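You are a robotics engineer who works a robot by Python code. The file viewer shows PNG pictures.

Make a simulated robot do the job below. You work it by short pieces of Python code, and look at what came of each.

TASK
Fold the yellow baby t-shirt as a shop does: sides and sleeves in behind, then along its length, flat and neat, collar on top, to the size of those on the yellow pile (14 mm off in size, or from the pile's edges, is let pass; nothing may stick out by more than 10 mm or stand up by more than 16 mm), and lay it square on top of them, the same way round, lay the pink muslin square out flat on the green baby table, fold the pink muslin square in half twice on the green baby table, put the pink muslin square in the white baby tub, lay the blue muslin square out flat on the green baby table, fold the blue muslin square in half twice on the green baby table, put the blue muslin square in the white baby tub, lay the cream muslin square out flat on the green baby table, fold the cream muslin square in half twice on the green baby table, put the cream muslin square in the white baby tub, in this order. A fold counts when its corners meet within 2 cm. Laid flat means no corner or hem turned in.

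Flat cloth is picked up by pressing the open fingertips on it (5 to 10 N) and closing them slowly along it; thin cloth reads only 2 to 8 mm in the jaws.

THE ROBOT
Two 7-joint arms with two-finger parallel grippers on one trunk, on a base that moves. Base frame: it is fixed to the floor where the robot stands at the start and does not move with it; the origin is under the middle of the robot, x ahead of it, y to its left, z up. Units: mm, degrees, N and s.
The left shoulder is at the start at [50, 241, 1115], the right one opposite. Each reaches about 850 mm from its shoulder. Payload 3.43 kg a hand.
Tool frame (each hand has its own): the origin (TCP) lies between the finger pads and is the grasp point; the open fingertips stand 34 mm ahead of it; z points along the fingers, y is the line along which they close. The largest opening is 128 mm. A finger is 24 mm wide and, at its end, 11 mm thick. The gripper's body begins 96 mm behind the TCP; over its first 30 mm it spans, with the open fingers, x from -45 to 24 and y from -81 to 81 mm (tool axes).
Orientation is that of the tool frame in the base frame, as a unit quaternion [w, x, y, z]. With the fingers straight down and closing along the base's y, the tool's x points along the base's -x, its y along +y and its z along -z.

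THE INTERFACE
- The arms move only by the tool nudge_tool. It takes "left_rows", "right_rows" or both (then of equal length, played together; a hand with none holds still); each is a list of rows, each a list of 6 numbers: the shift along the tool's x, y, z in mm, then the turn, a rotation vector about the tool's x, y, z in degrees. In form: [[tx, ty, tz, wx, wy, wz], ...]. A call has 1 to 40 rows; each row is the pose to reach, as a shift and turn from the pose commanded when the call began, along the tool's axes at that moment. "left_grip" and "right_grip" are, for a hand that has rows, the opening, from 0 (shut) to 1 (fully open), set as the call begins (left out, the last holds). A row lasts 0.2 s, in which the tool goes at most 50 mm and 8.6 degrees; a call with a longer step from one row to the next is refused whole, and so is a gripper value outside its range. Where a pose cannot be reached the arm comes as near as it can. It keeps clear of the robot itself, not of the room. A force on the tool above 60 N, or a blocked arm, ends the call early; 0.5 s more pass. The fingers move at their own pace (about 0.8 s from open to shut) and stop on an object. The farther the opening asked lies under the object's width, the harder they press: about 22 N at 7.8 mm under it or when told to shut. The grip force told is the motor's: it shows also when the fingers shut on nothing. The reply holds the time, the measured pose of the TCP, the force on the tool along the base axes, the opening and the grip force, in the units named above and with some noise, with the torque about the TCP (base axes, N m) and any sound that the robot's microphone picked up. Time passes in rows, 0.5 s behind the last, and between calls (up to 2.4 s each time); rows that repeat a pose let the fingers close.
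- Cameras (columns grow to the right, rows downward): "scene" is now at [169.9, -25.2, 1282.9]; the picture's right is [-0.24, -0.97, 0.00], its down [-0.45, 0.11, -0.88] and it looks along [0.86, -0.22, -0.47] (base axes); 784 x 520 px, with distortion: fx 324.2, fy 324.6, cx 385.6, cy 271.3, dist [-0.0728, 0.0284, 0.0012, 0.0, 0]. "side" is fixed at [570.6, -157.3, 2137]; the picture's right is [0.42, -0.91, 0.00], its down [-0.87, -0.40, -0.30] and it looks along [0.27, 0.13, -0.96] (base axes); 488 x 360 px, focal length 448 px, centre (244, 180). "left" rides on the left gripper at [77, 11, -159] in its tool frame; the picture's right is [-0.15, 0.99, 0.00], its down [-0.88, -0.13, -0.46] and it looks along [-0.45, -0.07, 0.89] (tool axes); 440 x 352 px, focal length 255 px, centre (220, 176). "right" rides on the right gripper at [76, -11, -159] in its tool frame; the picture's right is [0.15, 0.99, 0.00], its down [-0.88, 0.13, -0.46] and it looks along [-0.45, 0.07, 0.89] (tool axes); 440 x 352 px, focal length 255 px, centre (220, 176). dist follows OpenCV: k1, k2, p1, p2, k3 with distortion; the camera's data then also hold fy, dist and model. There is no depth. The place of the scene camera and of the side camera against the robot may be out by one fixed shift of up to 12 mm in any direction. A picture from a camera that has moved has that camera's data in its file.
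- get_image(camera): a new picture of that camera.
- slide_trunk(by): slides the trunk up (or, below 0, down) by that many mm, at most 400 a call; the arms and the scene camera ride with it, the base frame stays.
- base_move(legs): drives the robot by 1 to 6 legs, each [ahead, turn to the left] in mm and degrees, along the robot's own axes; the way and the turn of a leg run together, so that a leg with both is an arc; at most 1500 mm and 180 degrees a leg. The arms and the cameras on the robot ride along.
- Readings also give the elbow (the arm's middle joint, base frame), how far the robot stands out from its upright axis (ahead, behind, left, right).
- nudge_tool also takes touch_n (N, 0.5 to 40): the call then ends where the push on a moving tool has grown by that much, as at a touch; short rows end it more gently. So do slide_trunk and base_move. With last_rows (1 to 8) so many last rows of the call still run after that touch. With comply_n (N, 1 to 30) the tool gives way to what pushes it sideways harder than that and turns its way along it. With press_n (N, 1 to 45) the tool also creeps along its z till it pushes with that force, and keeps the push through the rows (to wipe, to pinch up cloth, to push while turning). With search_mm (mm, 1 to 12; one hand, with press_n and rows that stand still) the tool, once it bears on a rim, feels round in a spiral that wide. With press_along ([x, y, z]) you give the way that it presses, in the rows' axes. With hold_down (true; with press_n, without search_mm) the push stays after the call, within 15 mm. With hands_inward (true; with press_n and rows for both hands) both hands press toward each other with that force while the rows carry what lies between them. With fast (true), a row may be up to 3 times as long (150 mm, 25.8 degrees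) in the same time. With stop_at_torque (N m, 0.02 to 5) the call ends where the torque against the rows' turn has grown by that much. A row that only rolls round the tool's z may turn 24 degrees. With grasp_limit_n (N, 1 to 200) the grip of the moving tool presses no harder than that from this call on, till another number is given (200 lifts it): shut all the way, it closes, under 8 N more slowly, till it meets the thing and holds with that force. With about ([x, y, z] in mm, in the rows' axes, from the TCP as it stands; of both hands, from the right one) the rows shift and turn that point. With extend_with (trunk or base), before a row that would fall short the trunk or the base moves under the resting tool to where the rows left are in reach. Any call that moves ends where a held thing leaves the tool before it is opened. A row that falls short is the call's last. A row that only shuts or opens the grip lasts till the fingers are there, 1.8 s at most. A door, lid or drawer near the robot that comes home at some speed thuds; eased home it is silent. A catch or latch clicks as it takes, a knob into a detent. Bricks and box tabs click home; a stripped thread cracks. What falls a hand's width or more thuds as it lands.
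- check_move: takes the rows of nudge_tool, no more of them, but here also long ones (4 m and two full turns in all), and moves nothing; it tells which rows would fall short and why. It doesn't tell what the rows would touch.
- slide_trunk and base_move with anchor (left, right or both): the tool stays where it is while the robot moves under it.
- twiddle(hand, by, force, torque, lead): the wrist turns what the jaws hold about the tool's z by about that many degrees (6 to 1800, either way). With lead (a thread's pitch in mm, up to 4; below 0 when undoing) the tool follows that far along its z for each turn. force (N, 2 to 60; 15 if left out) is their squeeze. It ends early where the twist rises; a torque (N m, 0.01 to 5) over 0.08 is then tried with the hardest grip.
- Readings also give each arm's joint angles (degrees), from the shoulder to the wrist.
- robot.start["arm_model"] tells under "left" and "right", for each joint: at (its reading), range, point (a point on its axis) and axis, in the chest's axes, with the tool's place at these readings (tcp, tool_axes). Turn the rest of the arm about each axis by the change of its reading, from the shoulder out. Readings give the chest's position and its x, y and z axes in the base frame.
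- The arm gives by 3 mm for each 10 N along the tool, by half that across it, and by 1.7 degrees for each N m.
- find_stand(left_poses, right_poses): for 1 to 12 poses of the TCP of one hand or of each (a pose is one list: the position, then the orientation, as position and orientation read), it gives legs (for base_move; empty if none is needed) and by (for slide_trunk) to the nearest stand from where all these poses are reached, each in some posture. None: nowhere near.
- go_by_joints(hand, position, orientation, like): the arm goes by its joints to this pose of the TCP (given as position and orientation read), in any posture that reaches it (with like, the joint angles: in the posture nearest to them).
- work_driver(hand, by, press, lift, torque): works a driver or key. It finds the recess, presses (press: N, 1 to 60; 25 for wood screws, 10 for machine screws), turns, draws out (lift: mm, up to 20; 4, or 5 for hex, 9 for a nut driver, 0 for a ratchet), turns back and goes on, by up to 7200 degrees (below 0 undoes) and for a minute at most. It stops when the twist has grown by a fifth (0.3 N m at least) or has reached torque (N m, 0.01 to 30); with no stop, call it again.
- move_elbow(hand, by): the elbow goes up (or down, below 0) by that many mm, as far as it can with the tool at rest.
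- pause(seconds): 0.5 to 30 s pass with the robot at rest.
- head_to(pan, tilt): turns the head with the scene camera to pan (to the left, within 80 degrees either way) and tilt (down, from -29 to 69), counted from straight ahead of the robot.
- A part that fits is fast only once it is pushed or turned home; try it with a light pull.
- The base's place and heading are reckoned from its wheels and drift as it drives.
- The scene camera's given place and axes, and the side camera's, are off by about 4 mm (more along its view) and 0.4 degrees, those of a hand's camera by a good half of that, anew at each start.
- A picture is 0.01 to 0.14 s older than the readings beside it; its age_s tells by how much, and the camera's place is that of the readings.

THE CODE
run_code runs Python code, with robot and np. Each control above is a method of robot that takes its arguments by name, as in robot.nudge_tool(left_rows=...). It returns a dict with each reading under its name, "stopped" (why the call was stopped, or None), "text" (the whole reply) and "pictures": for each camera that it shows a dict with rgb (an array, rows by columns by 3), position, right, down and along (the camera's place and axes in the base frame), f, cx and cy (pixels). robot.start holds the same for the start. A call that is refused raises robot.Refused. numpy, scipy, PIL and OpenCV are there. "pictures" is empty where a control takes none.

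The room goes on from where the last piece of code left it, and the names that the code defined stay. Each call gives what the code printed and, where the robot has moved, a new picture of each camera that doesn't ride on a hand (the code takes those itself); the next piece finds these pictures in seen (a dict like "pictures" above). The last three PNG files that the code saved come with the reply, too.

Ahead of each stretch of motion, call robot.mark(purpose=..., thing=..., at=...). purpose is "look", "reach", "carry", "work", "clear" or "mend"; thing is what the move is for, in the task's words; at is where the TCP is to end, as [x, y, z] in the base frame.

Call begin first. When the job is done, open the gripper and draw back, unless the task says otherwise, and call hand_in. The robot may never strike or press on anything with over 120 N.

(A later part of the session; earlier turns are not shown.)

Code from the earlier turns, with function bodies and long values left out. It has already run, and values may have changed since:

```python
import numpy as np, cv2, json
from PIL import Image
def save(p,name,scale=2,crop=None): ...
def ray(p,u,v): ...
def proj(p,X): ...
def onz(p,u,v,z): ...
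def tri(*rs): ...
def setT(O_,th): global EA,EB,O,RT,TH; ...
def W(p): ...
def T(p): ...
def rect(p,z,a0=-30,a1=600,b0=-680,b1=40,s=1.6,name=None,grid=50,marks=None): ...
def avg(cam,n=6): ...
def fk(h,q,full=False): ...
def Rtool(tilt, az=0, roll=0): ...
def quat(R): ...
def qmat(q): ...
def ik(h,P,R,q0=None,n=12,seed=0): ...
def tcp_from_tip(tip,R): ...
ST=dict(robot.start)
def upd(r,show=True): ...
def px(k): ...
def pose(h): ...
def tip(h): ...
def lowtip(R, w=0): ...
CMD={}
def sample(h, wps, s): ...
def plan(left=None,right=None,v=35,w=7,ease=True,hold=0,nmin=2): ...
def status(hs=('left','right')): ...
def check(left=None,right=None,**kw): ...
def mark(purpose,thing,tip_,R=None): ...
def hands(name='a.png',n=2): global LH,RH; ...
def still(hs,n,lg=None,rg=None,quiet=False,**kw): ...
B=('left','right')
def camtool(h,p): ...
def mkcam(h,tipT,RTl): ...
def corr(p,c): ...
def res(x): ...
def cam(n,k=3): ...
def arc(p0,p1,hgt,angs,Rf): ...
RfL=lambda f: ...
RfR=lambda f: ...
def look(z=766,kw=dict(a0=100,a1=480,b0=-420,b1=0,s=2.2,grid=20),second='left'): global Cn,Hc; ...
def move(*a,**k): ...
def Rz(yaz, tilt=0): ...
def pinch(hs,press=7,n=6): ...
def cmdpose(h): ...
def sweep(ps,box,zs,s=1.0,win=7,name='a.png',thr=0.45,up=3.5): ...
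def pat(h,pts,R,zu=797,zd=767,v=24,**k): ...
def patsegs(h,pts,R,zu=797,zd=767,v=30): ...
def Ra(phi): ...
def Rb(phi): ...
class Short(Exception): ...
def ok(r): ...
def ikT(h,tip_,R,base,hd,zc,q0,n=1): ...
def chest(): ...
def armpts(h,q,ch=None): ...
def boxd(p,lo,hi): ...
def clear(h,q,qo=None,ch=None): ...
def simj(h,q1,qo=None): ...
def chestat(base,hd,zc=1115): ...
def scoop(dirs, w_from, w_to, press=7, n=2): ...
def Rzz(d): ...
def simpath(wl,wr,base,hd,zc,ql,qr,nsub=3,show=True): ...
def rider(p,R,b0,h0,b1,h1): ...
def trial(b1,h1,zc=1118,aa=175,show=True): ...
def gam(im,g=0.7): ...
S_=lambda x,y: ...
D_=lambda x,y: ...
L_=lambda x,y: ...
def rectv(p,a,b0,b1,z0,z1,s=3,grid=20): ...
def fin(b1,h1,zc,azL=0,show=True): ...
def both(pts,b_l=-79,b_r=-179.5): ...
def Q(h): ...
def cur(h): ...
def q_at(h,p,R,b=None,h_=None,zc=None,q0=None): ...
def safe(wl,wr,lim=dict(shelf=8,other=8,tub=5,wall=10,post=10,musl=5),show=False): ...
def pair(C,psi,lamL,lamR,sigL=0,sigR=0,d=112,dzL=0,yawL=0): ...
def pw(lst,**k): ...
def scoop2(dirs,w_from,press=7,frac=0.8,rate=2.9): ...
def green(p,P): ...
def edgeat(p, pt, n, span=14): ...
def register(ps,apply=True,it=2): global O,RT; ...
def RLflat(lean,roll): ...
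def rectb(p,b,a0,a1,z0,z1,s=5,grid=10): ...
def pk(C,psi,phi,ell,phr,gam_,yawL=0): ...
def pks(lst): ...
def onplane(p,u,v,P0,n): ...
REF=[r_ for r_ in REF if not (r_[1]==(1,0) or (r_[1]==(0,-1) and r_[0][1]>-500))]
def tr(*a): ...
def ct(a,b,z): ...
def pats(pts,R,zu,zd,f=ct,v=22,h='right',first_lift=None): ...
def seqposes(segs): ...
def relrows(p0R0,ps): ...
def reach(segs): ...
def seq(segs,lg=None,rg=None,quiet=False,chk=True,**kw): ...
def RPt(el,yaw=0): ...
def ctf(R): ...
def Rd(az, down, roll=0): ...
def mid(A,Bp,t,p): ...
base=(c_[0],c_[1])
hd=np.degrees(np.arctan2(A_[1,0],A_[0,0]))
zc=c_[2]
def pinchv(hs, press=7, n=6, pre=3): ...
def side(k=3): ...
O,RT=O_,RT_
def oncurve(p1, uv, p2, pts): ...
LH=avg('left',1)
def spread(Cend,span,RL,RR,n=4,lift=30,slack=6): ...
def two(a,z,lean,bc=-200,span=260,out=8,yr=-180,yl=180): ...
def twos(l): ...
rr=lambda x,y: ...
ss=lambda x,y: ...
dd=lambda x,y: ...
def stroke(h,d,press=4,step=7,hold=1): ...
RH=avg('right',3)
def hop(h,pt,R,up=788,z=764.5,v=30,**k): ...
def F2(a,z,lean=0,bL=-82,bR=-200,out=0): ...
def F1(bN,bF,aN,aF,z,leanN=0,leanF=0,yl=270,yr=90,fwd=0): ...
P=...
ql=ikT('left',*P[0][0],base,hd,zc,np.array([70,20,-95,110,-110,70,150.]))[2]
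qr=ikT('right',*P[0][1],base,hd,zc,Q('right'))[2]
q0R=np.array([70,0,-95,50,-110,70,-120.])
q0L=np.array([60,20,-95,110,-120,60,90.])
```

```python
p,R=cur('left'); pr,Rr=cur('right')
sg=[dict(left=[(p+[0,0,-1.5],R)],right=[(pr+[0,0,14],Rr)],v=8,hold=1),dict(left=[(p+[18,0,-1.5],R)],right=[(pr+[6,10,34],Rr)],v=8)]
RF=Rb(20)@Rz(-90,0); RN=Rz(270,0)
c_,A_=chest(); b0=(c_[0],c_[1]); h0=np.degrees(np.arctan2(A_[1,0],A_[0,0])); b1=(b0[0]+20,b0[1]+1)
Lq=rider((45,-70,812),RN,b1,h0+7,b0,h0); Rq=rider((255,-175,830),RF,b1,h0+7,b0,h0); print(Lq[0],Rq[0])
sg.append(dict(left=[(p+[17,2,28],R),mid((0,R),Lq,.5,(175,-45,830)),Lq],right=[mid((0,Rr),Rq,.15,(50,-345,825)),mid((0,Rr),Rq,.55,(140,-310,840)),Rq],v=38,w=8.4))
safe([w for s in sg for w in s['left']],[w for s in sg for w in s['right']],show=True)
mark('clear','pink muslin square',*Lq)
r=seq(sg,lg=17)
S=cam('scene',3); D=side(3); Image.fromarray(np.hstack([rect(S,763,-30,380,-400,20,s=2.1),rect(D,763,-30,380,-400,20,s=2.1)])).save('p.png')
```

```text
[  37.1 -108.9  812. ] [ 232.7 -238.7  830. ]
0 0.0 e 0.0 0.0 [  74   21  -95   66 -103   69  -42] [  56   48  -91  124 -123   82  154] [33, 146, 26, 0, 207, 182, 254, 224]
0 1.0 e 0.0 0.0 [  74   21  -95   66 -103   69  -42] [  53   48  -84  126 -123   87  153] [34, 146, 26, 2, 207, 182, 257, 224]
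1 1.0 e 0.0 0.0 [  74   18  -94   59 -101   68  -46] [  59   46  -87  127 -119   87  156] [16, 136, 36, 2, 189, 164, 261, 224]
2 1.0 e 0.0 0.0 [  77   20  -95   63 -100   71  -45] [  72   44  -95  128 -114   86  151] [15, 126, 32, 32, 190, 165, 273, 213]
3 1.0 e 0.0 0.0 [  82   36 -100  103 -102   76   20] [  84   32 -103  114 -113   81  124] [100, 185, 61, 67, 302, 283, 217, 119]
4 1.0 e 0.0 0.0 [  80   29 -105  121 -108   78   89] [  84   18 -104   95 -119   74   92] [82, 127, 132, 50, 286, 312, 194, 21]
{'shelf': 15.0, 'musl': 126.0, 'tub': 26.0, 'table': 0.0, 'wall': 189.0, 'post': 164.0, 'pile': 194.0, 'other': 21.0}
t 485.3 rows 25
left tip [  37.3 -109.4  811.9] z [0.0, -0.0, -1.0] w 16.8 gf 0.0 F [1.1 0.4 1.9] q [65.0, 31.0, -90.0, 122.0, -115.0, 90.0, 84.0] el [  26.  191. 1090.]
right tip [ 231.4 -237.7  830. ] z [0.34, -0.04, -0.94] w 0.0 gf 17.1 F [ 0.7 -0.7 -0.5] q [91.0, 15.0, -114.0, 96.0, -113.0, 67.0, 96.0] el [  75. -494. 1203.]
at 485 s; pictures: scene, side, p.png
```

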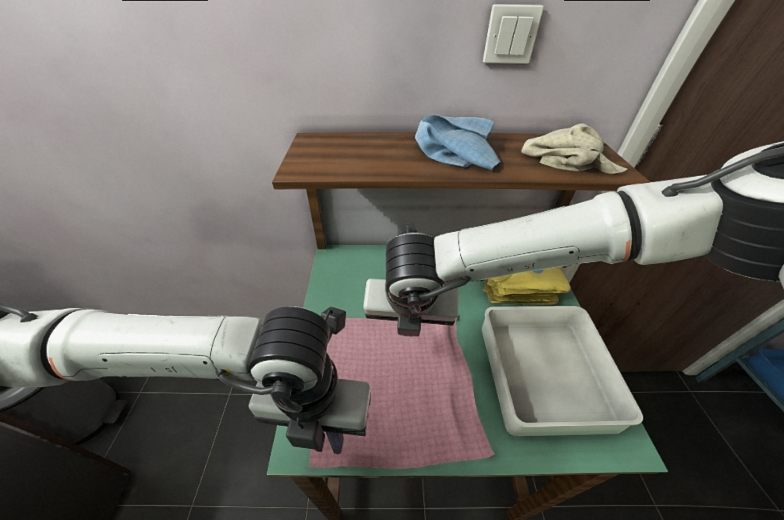

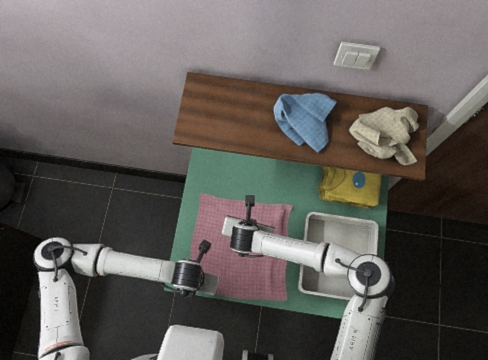

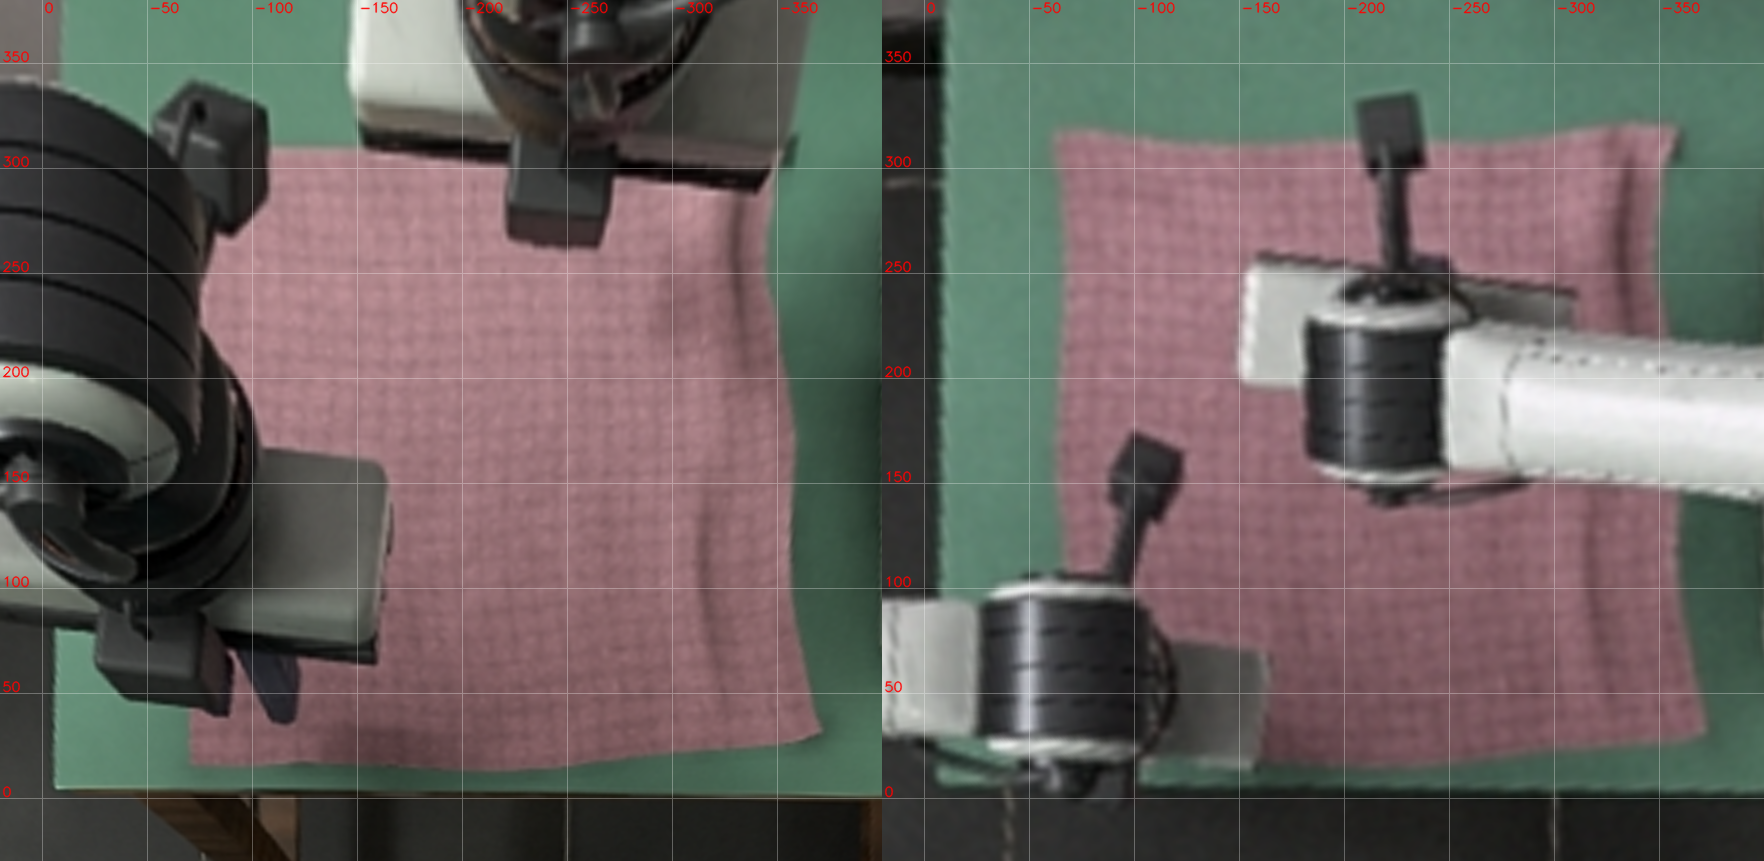

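```python
hands('h.png',3)
Z=sweep([RH,D],(200,335,-370,-270),np.arange(755,790,1.0),name='z.png',up=5,win=5)
```

```text
at 485 s; pictures: h.png, z.png
```

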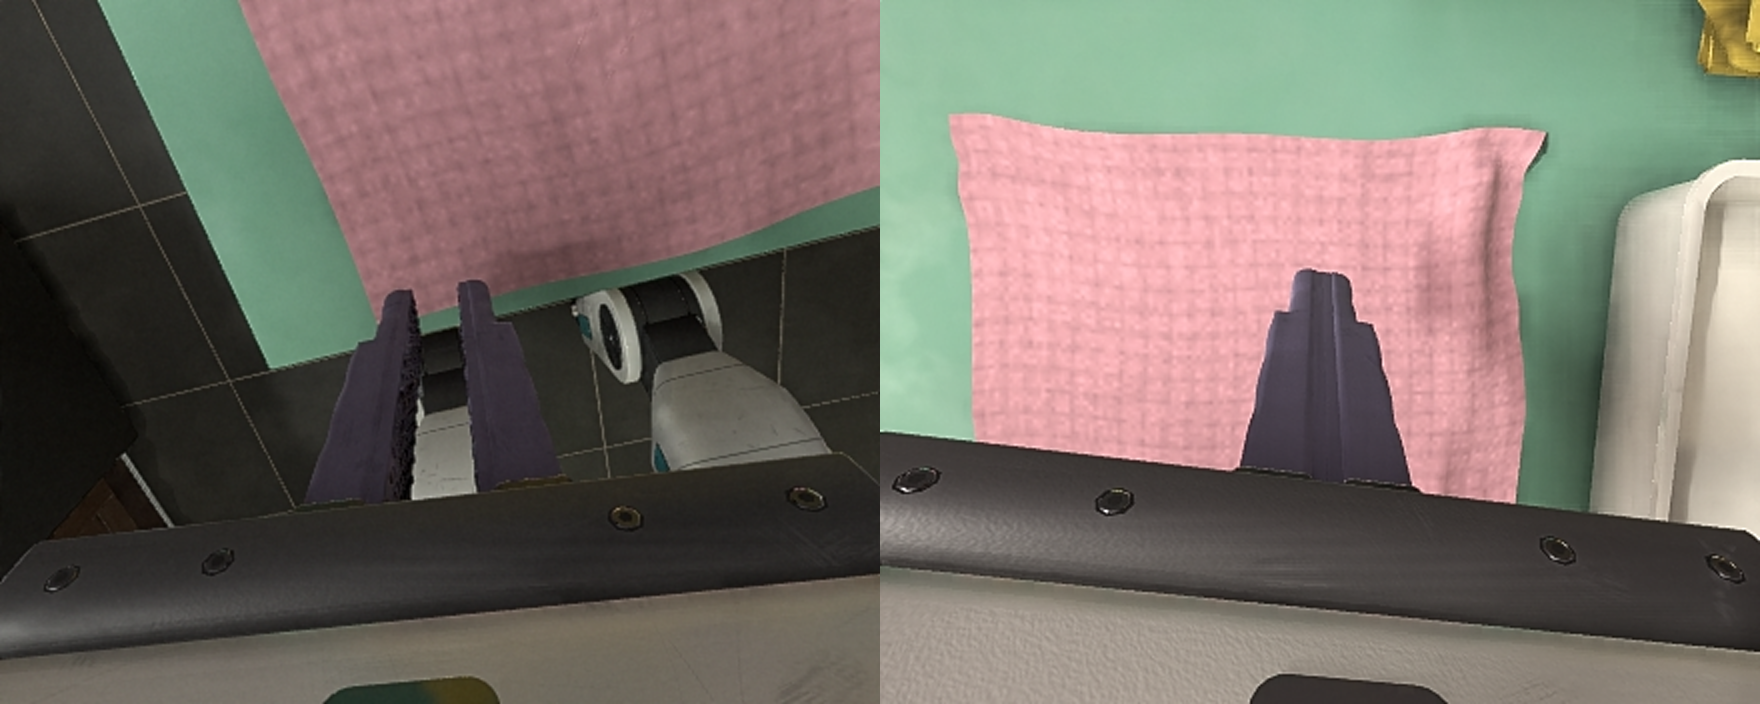

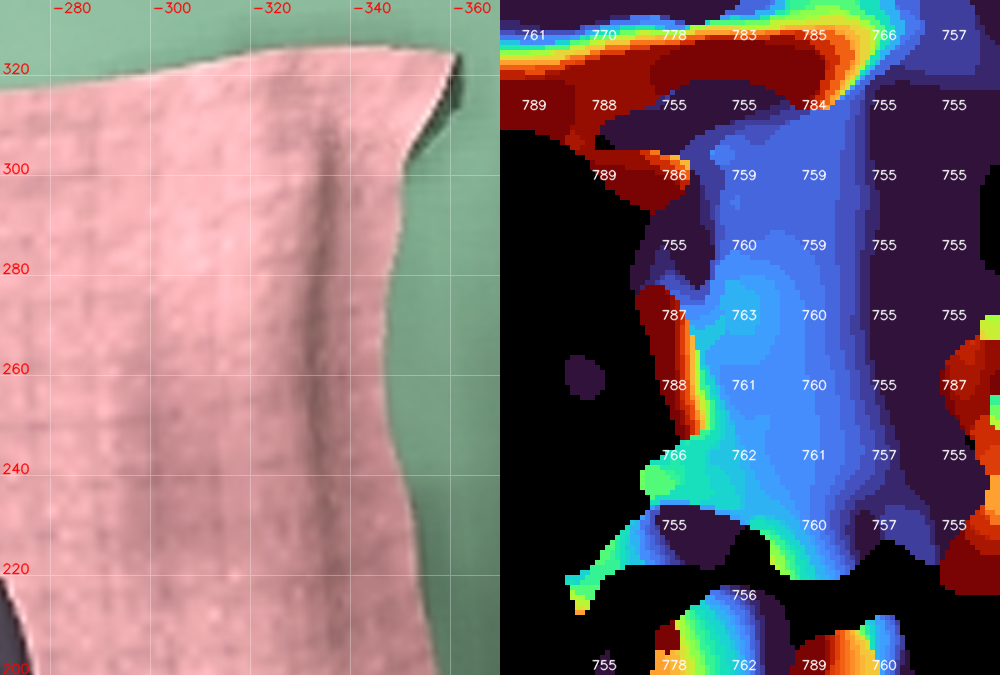

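```python
def rebase():
    global base,hd,zc,S
    for h in B: CMD[h]=None
    S=cam('scene',4); register([S])
    c_,A_=chest(); base=(c_[0],c_[1]); hd=np.degrees(np.arctan2(A_[1,0],A_[0,0])); zc=c_[2]; print(np.round(base,1),round(hd,1),round(zc,1))
mark('reach','pink muslin square',(30,-78,763),RN)
r=upd(robot.base_move(legs=[[20,7]])); rebase(); status()
hands('h.png',3); D=side(3)
Image.fromarray(np.hstack([rect(LH,763,-10,90,-130,-30,s=5,grid=10),rect(RH,763,250,350,-130,-30,s=5,grid=10),rect(D,763,250,350,-130,-30,s=5,grid=10)])).save('p.png')
```

```text
n 7 shift [-5.  -4.4] deg -1.45 res 0.14
n 7 shift [-1.4 -0.2] deg -0.36 res 0.34
[-254.1 -195.7] 8.2 1205.6
left tip [ 46.1 -69.7 811.9] z [0.0, -0.0, -1.0] w 16.8 gf 0.0 F [ 0.4 -0.3  1.7] q [65.0, 31.0, -90.0, 122.0, -115.0, 90.0, 84.0] el [ -10.  225. 1090.]
right tip [ 256.9 -168.3  829.6] z [0.34, 0.01, -0.94] w 0.0 gf 17.2 F [-0.1  0.3 -1. ] q [91.0, 15.0, -114.0, 96.0, -113.0, 67.0, 96.0] el [ 140. -445. 1203.]
at 487 s; pictures: scene, side, h.png, p.png
```

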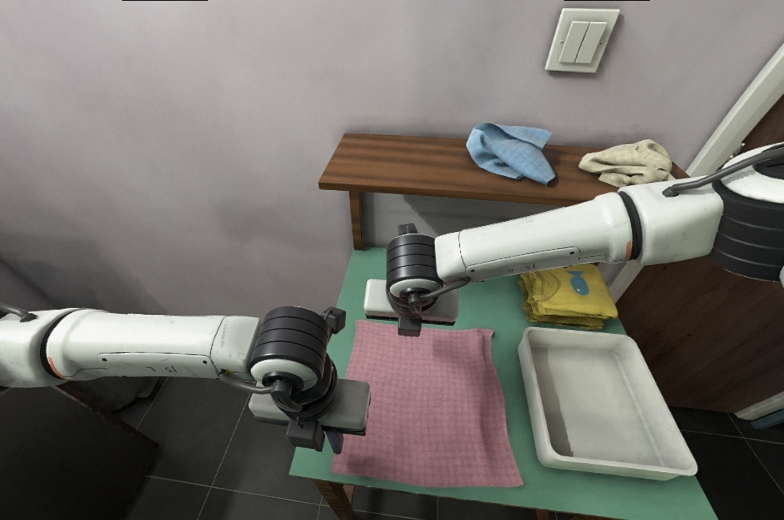

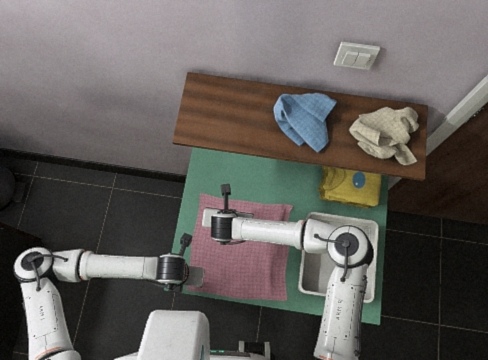

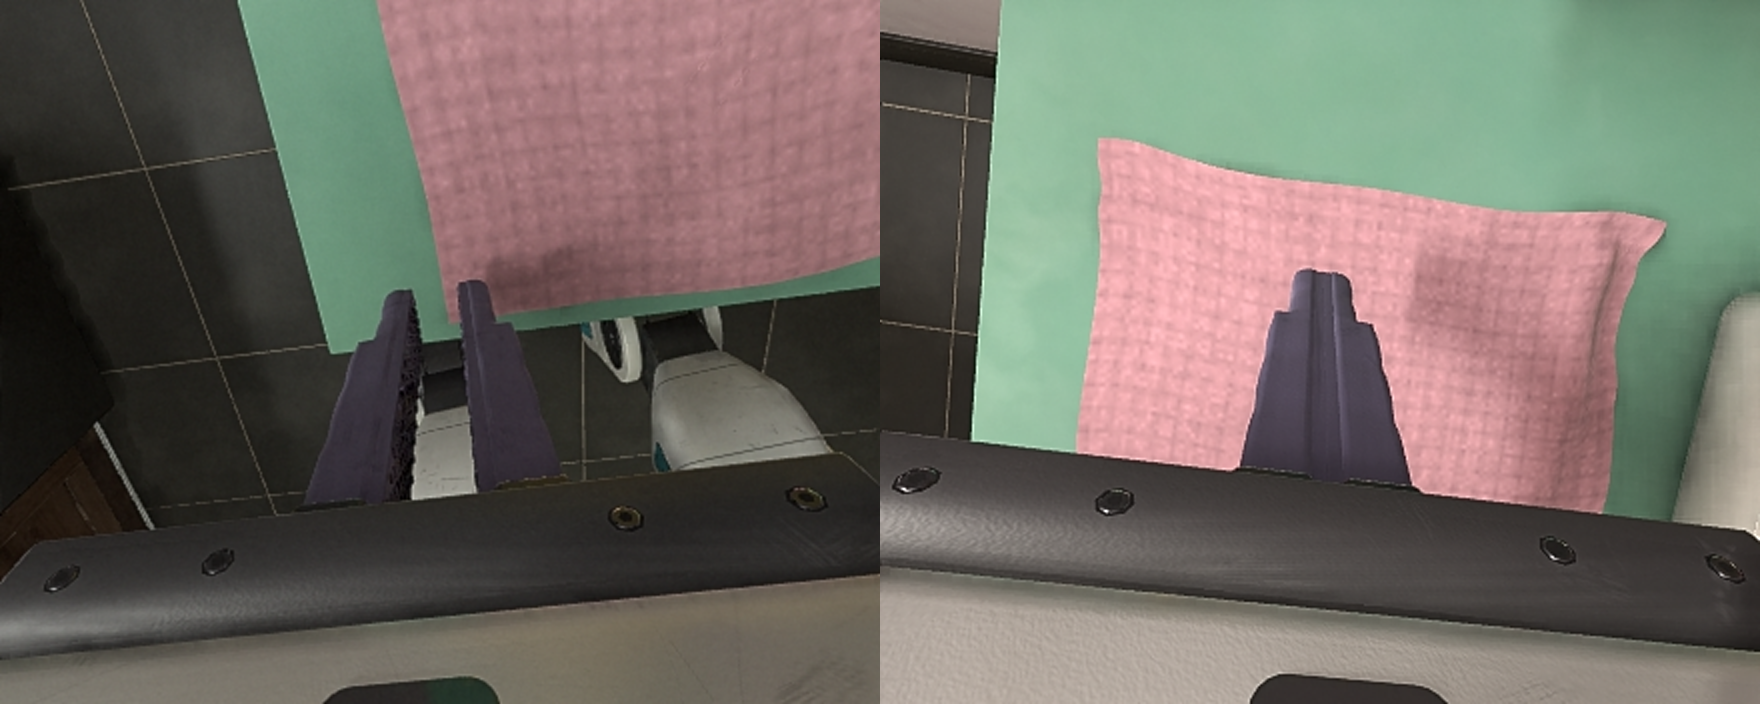

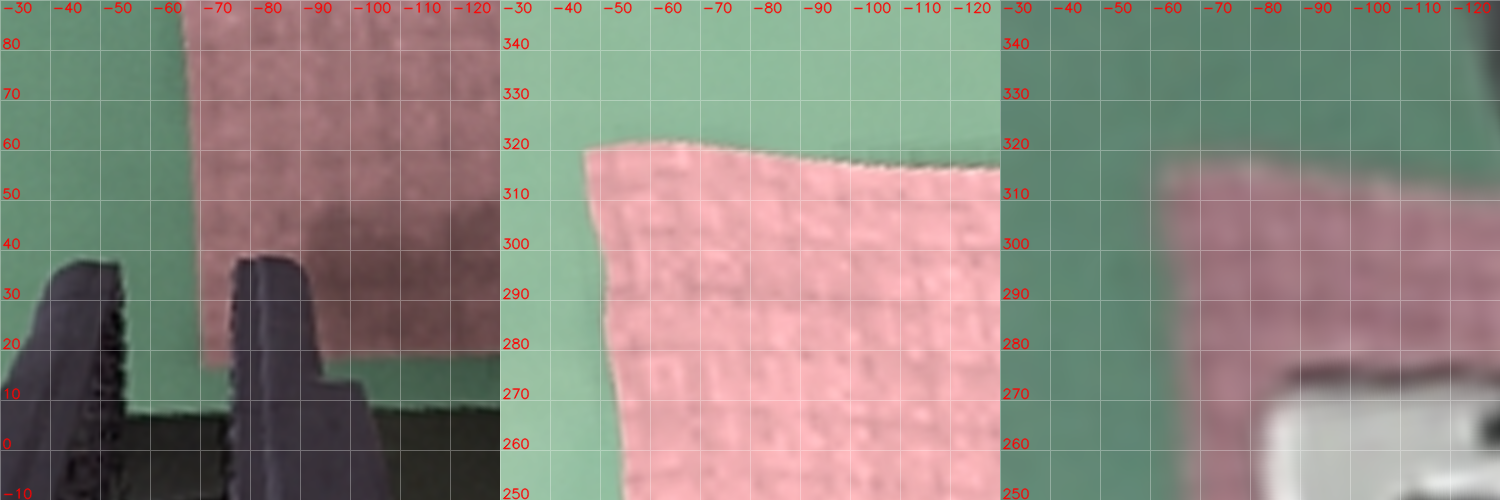

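```python
print(len(REF),[(tuple(np.round(p).astype(int)),n) for p,n in REF])
Image.fromarray(np.hstack([rect(S,762,-30,580,-680,20,s=1.3),rect(D,762,-30,580,-680,20,s=1.3)])).save('p.png')
```

```text
35 [((np.int64(5), np.int64(-30)), (-1, 0)), ((np.int64(2), np.int64(-280)), (-1, 0)), ((np.int64(2), np.int64(-305)), (-1, 0)), ((np.int64(2), np.int64(-330)), (-1, 0)), ((np.int64(2), np.int64(-355)), (-1, 0)), ((np.int64(2), np.int64(-380)), (-1, 0)), ((np.int64(1), np.int64(-405)), (-1, 0)), ((np.int64(1), np.int64(-430)), (-1, 0)), ((np.int64(0), np.int64(-455)), (-1, 0)), ((np.int64(0), np.int64(-480)), (-1, 0)), ((np.int64(0), np.int64(-505)), (-1, 0)), ((np.int64(0), np.int64(-530)), (-1, 0)), ((np.int64(0), np.int64(-555)), (-1, 0)), ((np.int64(0), np.int64(-580)), (-1, 0)), ((np.int64(0), np.int64(-605)), (-1, 0)), ((np.int64(-1), np.int64(-630)), (-1, 0)), ((np.int64(15), np.int64(-647)), (0, -1)), ((np.int64(30), np.int64(-648)), (0, -1)), ((np.int64(45), np.int64(-648)), (0, -1)), ((np.int64(20), np.int64(-5)), (0, 1)), ((np.int64(40), np.int64(-6)), (0, 1)), ((np.int64(60), np.int64(-6)), (0, 1)), ((np.int64(80), np.int64(-6)), (0, 1)), ((np.int64(100), np.int64(-6)), (0, 1)), ((np.int64(120), np.int64(-6)), (0, 1)), ((np.int64(140), np.int64(-7)), (0, 1)), ((np.int64(160), np.int64(-7)), (0, 1)), ((np.int64(180), np.int64(-7)), (0, 1)), ((np.int64(200), np.int64(-7)), (0, 1)), ((np.int64(220), np.int64(-8)), (0, 1)), ((np.int64(240), np.int64(-8)), (0, 1)), ((np.int64(260), np.int64(-8)), (0, 1)), ((np.int64(280), np.int64(-8)), (0, 1)), ((np.int64(300), np.int64(-8)), (0, 1)), ((np.int64(320), np.int64(-8)), (0, 1))]
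at 487 s; pictures: p.png
```

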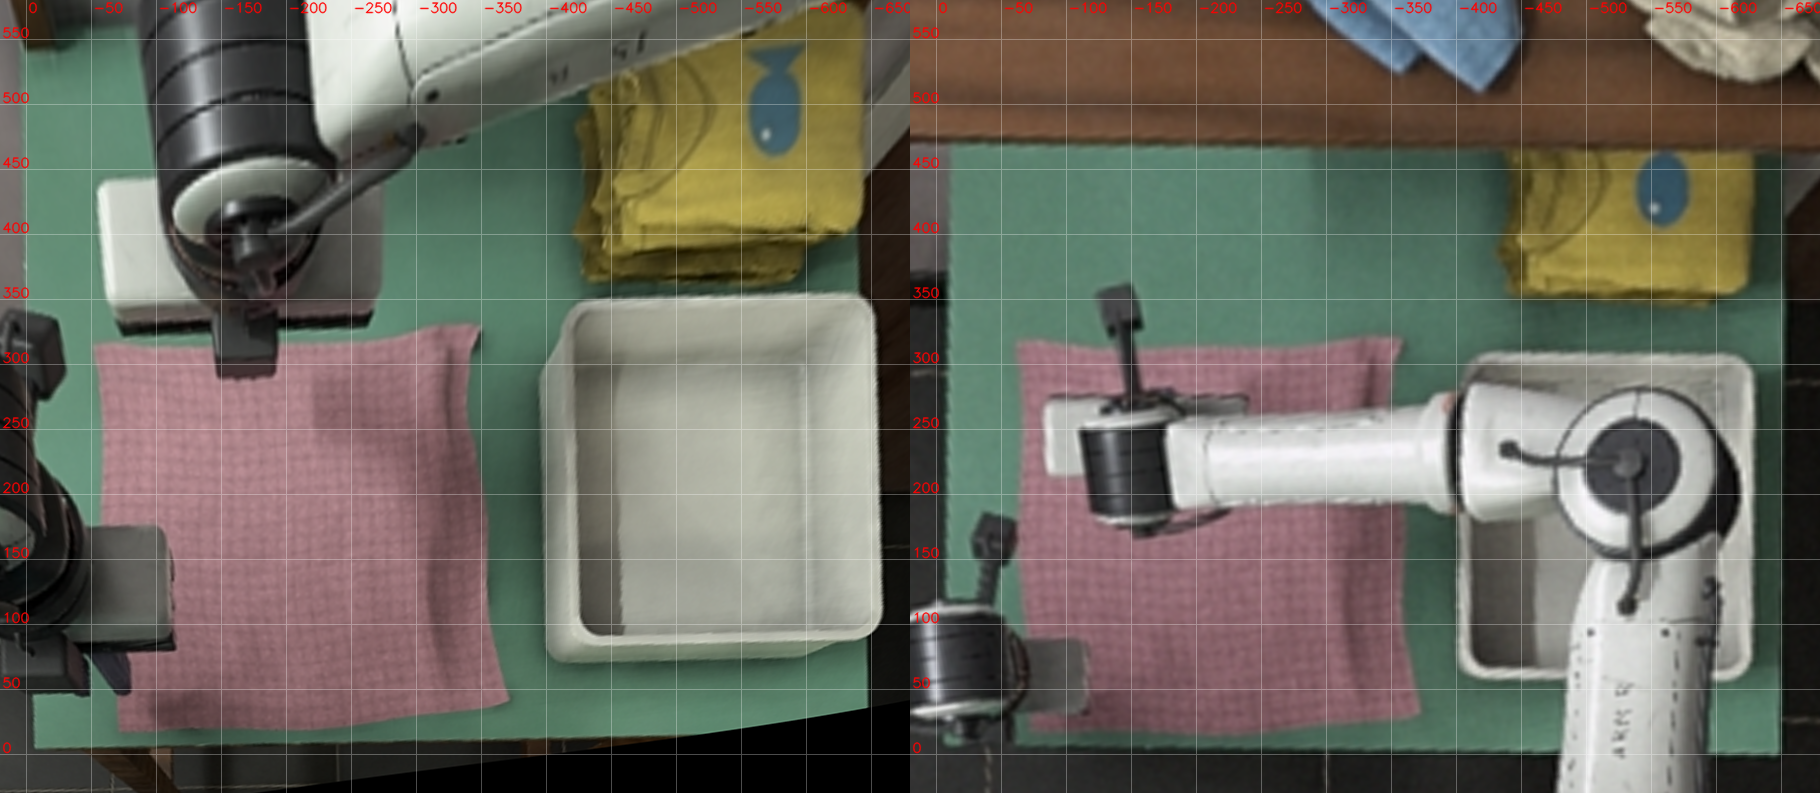

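```python
def isgreen(im):
    f=im.astype(float); return (f[...,1]-np.maximum(f[...,0],f[...,2]*1.0))/(f.sum(-1)+30)
def corner(p,g,dirn,z=763,w=22,s=4):
    # extreme cloth point along dirn near g (cloth = not green, not very dark)
    im=rect(p,z,g[0]-w,g[0]+w,g[1]-w,g[1]+w,s=s,grid=0); k=cv2.GaussianBlur(isgreen(im),(0,0),1.0)
    br=im.astype(float).sum(-1); lo,hi=np.percentile(k,5),np.percentile(k,95); m=(k<(lo+hi)/2)&(br>np.median(br)*0.7)
    n,lab=cv2.connectedComponents(m.astype(np.uint8)); ci=int((w+dirn[0]*w*.6)*s); cj=int((w+dirn[1]*w*.6)*s); m=lab==lab[ci,cj]
    i,j=np.nonzero(m); A=g[0]+w-(i+.5)/s; Bb=g[1]+w-(j+.5)/s; sc=A*dirn[0]+Bb*dirn[1]; t=sc>sc.max()-0.8
    return np.array([A[t].mean(),Bb[t].mean()])
def regpts(seen_,true_):
    global O,RT
    X=np.array(seen_);Y=np.array(true_); mx,my=X.mean(0),Y.mean(0); H_=(Y-my).T@(X-mx); th=np.arctan2(H_[0,1]-H_[1,0],H_[0,0]+H_[1,1])
    M=Rzz(np.degrees(th)); t=np.r_[mx,0]-M@np.r_[my,0]; print('deg',np.degrees(th).round(2),'res',(X-(Y@M[:2,:2].T+t[:2])).round(1).tolist())
    O=O+RT@t; RT=RT@M
    for h in B: CMD[h]=None
cs=[corner(S,(315,-52),(1,1)),corner(S,(329,-349),(1,-1)),corner(S,(41,-371),(-1,-1)),corner(S,(19,-71),(-1,1),w=11)]
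cd=[corner(D,(317,-62),(1,1)),corner(D,(319,-358),(1,-1)),corner(D,(31,-371),(-1,-1))]
print(cs,cd)
regpts(cs,cd+[np.array([16.5,-71])])
c_,A_=chest(); base=(c_[0],c_[1]); hd=np.degrees(np.arctan2(A_[1,0],A_[0,0])); print(base,hd)
D=side(3)
Image.fromarray(np.hstack([rect(LH,763,-10,90,-130,-30,s=5,grid=10),rect(RH,763,250,350,-130,-30,s=5,grid=10),rect(D,763,250,350,-130,-30,s=5,grid=10)])).save('p.png')
print(corner(RH,(317,-62),(1,1)),corner(RH,(319,-358),(1,-1)),corner(S,(317,-62),(1,1)))
```

```text
[array([312.6, -54.3]), array([ 327., -347.]), array([  41. , -369.8]), array([ 18.1, -73.1])] [array([314.8, -65.2]), array([ 317.6, -355.6]), array([  31.5, -369.8])]
deg 2.01 res [[-1.4, 1.6], [-0.0, -1.0], [-0.6, 0.4], [2.0, -1.0]]
(np.float64(-257.88979891084284), np.float64(-185.01010705556845)) 6.230493849274549
[320.4 -57.4] [ 321.4 -360.8] [313.4 -63.6]
at 487 s; pictures: p.png
```

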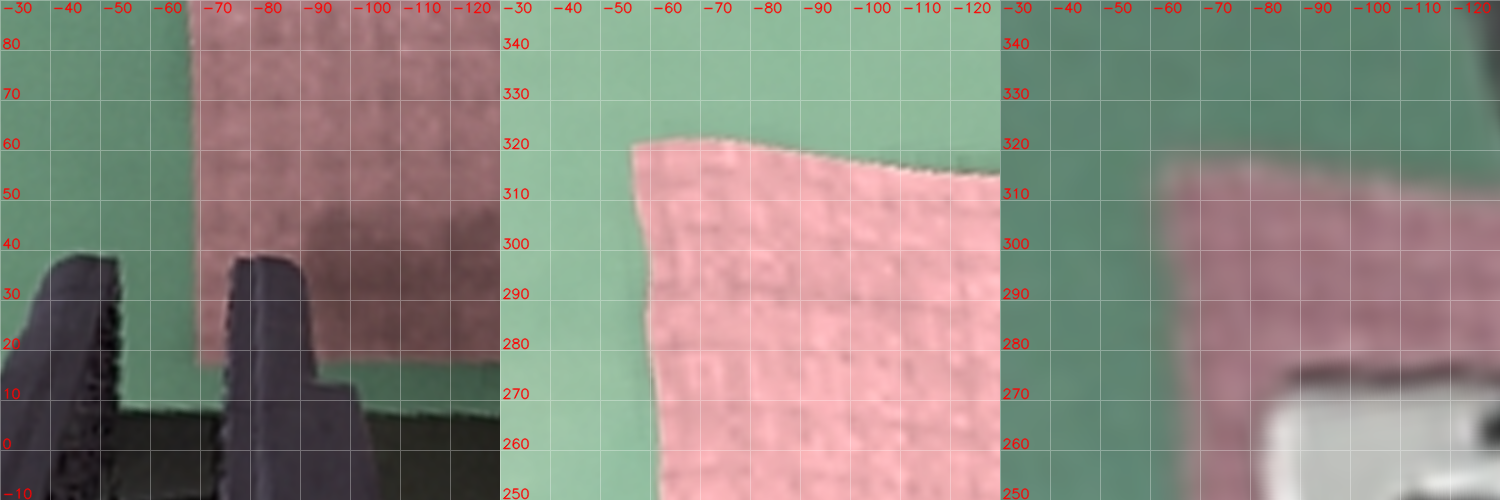

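```python
RF=Rb(20)@Rz(-90,0); RN=Rz(270,0)
PN=np.array([30,-76.5,763.5]); PF=np.array([312,-69,767.5])
wl=[(PN+[3,0,36],RN),(PN+[0,0,22],RN)]; wr=[(PF+[-14,-20,42],RF),(PF+[-3,0,22],RF)]
safe(wl+[(PN,RN)],wr+[(PF,RF)],show=True); print(reach([dict(left=[(PN,RN)],right=[(PF,RF)])]))
mark('reach','pink muslin square',PF,RF)
r=seq([dict(left=wl,right=wr,v=30)],lg=26,rg=26)
hands('h.png',2)
Image.fromarray(np.hstack([rect(LH,763,-10,90,-130,-30,s=6,grid=10,marks=[PN+[0,13,0],PN+[0,-13,0]]),rect(RH,763,250,350,-130,-30,s=6,grid=10,marks=[PF+[-11,13,0],PF+[-11,-13,0]])])).save('p.png')
```

```text
0 0.0 e 0.0 0.0 [  80   29 -105  122 -109   78   89] [  84   17 -105   96 -119   74   92] [65, 116, 189, 50, 269, 264, 244, 19]
0 1.0 e 0.0 0.0 [  78   28 -106  122 -111   78   92] [  79    0 -102   68 -117   71   82] [34, 155, 254, 37, 224, 200, 299, 28]
1 1.0 e 0.0 0.0 [  75   28 -106  121 -114   78   92] [  75   -6 -101   57 -118   69   78] [25, 171, 251, 23, 213, 188, 309, 30]
2 1.0 e 0.0 0.0 [  71   28 -106  119 -118   78   91] [  73   -7 -101   53 -119   67   76] [37, 175, 239, 1, 210, 185, 303, 32]
{'shelf': 25.0, 'musl': 116.0, 'tub': 189.0, 'table': 1.0, 'wall': 210.0, 'post': 185.0, 'pile': 244.0, 'other': 15.0}
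(6, 'every row is in reach')
t 488.4 rows 7
left tip [ 30.1 -76.7 785.4] z [0.0, -0.0, -1.0] w 25.8 gf 0.1 F [ 0.4 -1.1  0.9] q [62.0, 30.0, -93.0, 122.0, -120.0, 88.0, 87.0] el [  -4.  221. 1073.]
right tip [308.5 -69.2 788.9] z [0.34, -0.0, -0.94] w 26.0 gf 0.0 F [ 0.1 -0.9  0.2] q [81.0, -8.0, -111.0, 57.0, -108.0, 64.0, 81.0] el [ 110. -328. 1150.]
at 488 s; pictures: scene, side, h.png, p.png
```

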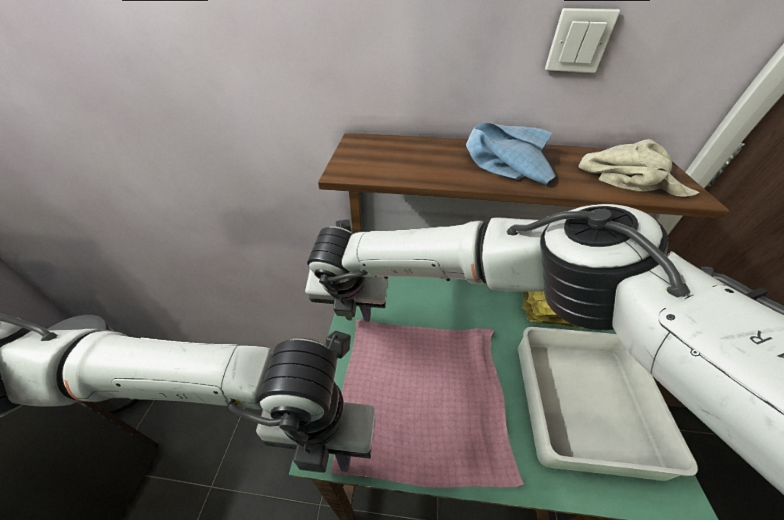

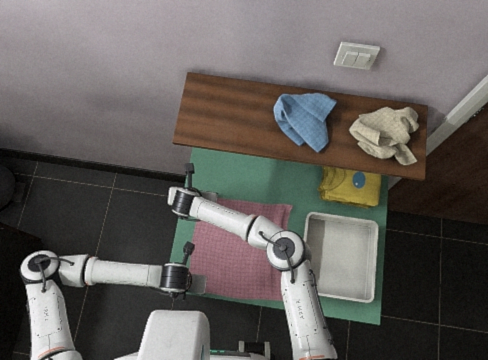

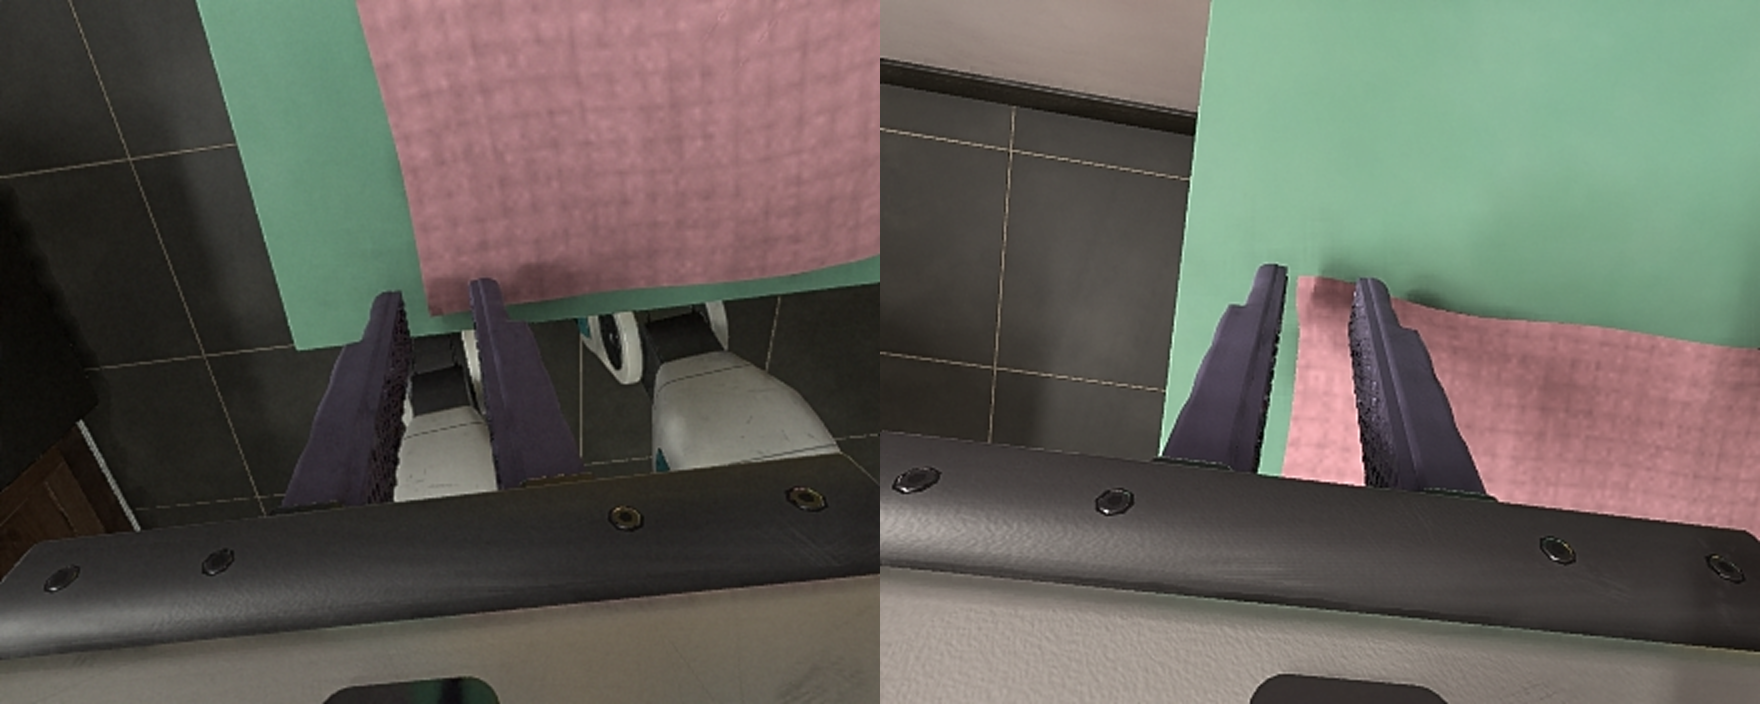

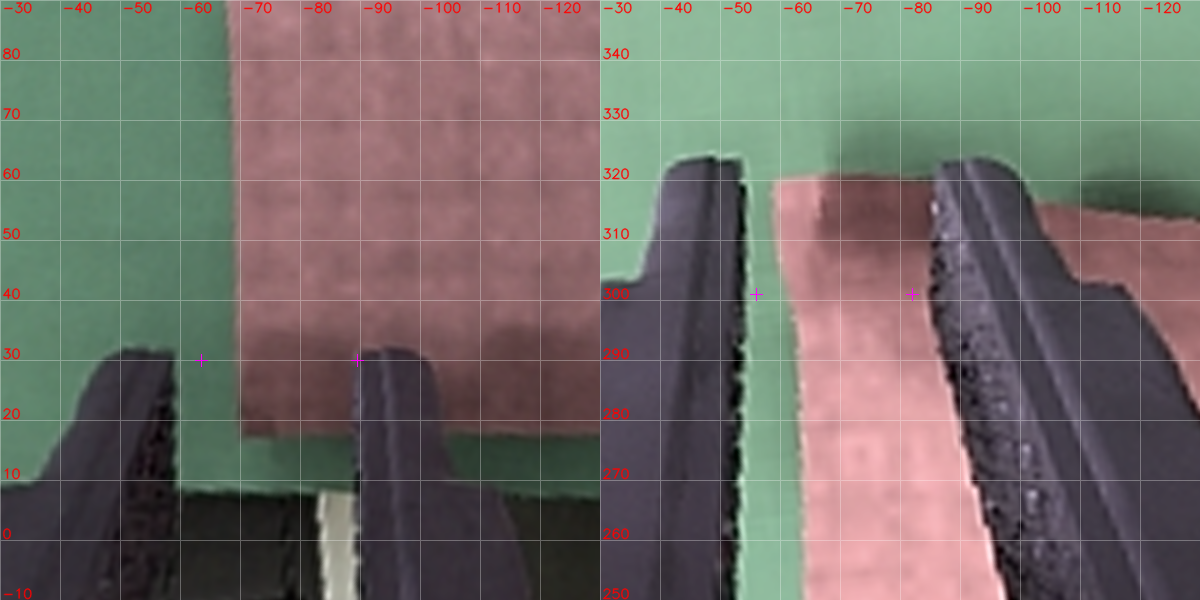

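```python
PF=np.array([313,-69,767.])
r=seq([dict(left=[(PN,RN)],right=[(PF,RF)],v=12)],quiet=True)
pinchv(['left','right'])
hands('h.png',2)
```

```text
pressed [([29.7, -76.6, 761.3], 7.3), ([314.1, -68.6, 765.0], 6.9)]
t 492.2
left tip [ 29.7 -76.8 765.1] z [0.0, -0.0, -1.0] w 3.4 gf 21.5 F [-1.6  1.1  7.5] q [60.0, 29.0, -95.0, 119.0, -123.0, 86.0, 86.0] el [  -9.  220. 1064.]
right tip [315.2 -70.1 765.1] z [0.35, -0.0, -0.94] w 1.6 gf 22.2 F [-0.9 -4.1  7.2] q [78.0, -9.0, -112.0, 51.0, -109.0, 62.0, 78.0] el [ 103. -319. 1133.]
at 492 s; pictures: scene, side, h.png
```

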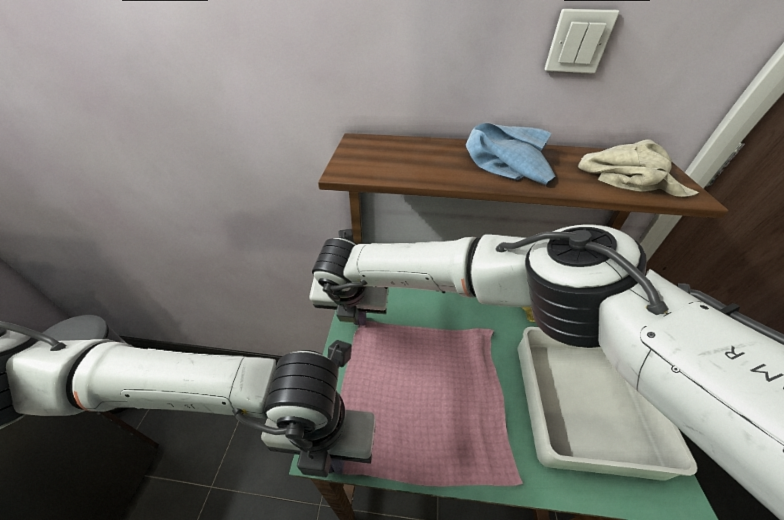

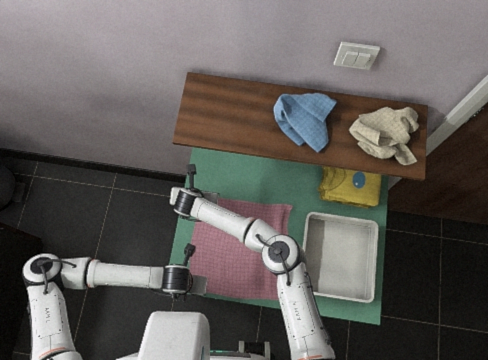

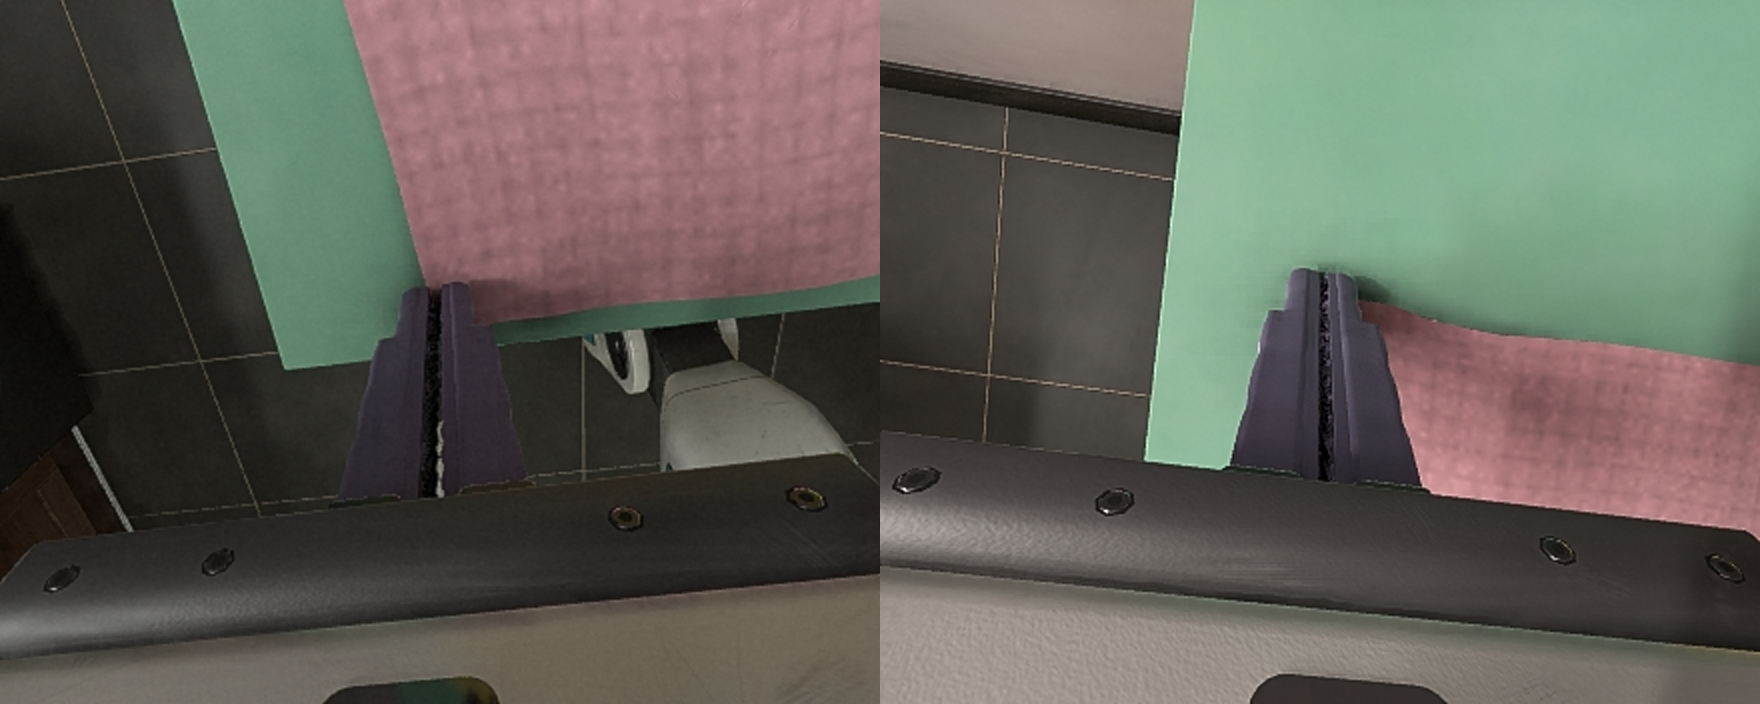

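```python
def G1(bN,bF,aN,aF,z,leanN=0,leanF=0,fw=20):
    return (np.array([aN,bN,z],float),Ra(leanN)@Rz(270,0)),(np.array([aF,bF,z+3],float),Rb(fw)@Ra(leanF)@Rz(-90,0))
P=[G1(-80,-73,30,313,782,0,0,22),G1(-108,-102,31,312,812,-4,0,28)]
wl,wr=[a for a,b in P],[b for a,b in P]; safe(wl,wr)
mark('work','pink muslin square',(42,-357,768))
r=seq([dict(left=wl,right=wr,v=18)])
hands('h.png',1); S=cam('scene',2); save(S,'s.png',4,(280,270,540,500))
```

```text
{'shelf': 31.0, 'musl': 150.0, 'tub': 238.0, 'table': 0.0, 'wall': 208.0, 'post': 183.0, 'pile': 289.0, 'other': 4.0}
0 0.0 e 0.0 0.0 [  71   28 -106  119 -118   78   91] [  72   -8 -101   51 -120   67   76] [38, 175, 238, 0, 208, 183, 302, 32]
0 1.0 e 0.0 0.0 [  74   27 -106  121 -114   78   92] [  75   -5 -102   58 -120   68   80] [31, 170, 247, 19, 216, 191, 304, 24]
1 1.0 e 0.0 0.0 [  78   25 -104  122 -110   76   94] [  80    2 -105   75 -126   70   90] [41, 150, 240, 47, 232, 211, 289, 4]
{'shelf': 31.0, 'musl': 150.0, 'tub': 238.0, 'table': 0.0, 'wall': 208.0, 'post': 183.0, 'pile': 289.0, 'other': 4.0}
Traceback (most recent call last):
  File "code221", line 4, in <module>
    wl,wr=[a for a,b in P],[b for a,b in P]; safe(wl,wr)
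                                             ~~~~^^^^^^^
  File "code88", line 11, in safe
    if bad: print('\n'.join(txt)); raise Short('clearance '+str(bad))
                                   ^^^^^^^^^^^^^^^^^^^^^^^^^^^^^^^^^^
Short: clearance ['other']
at 492 s; pictures: none, as the robot has not moved
```

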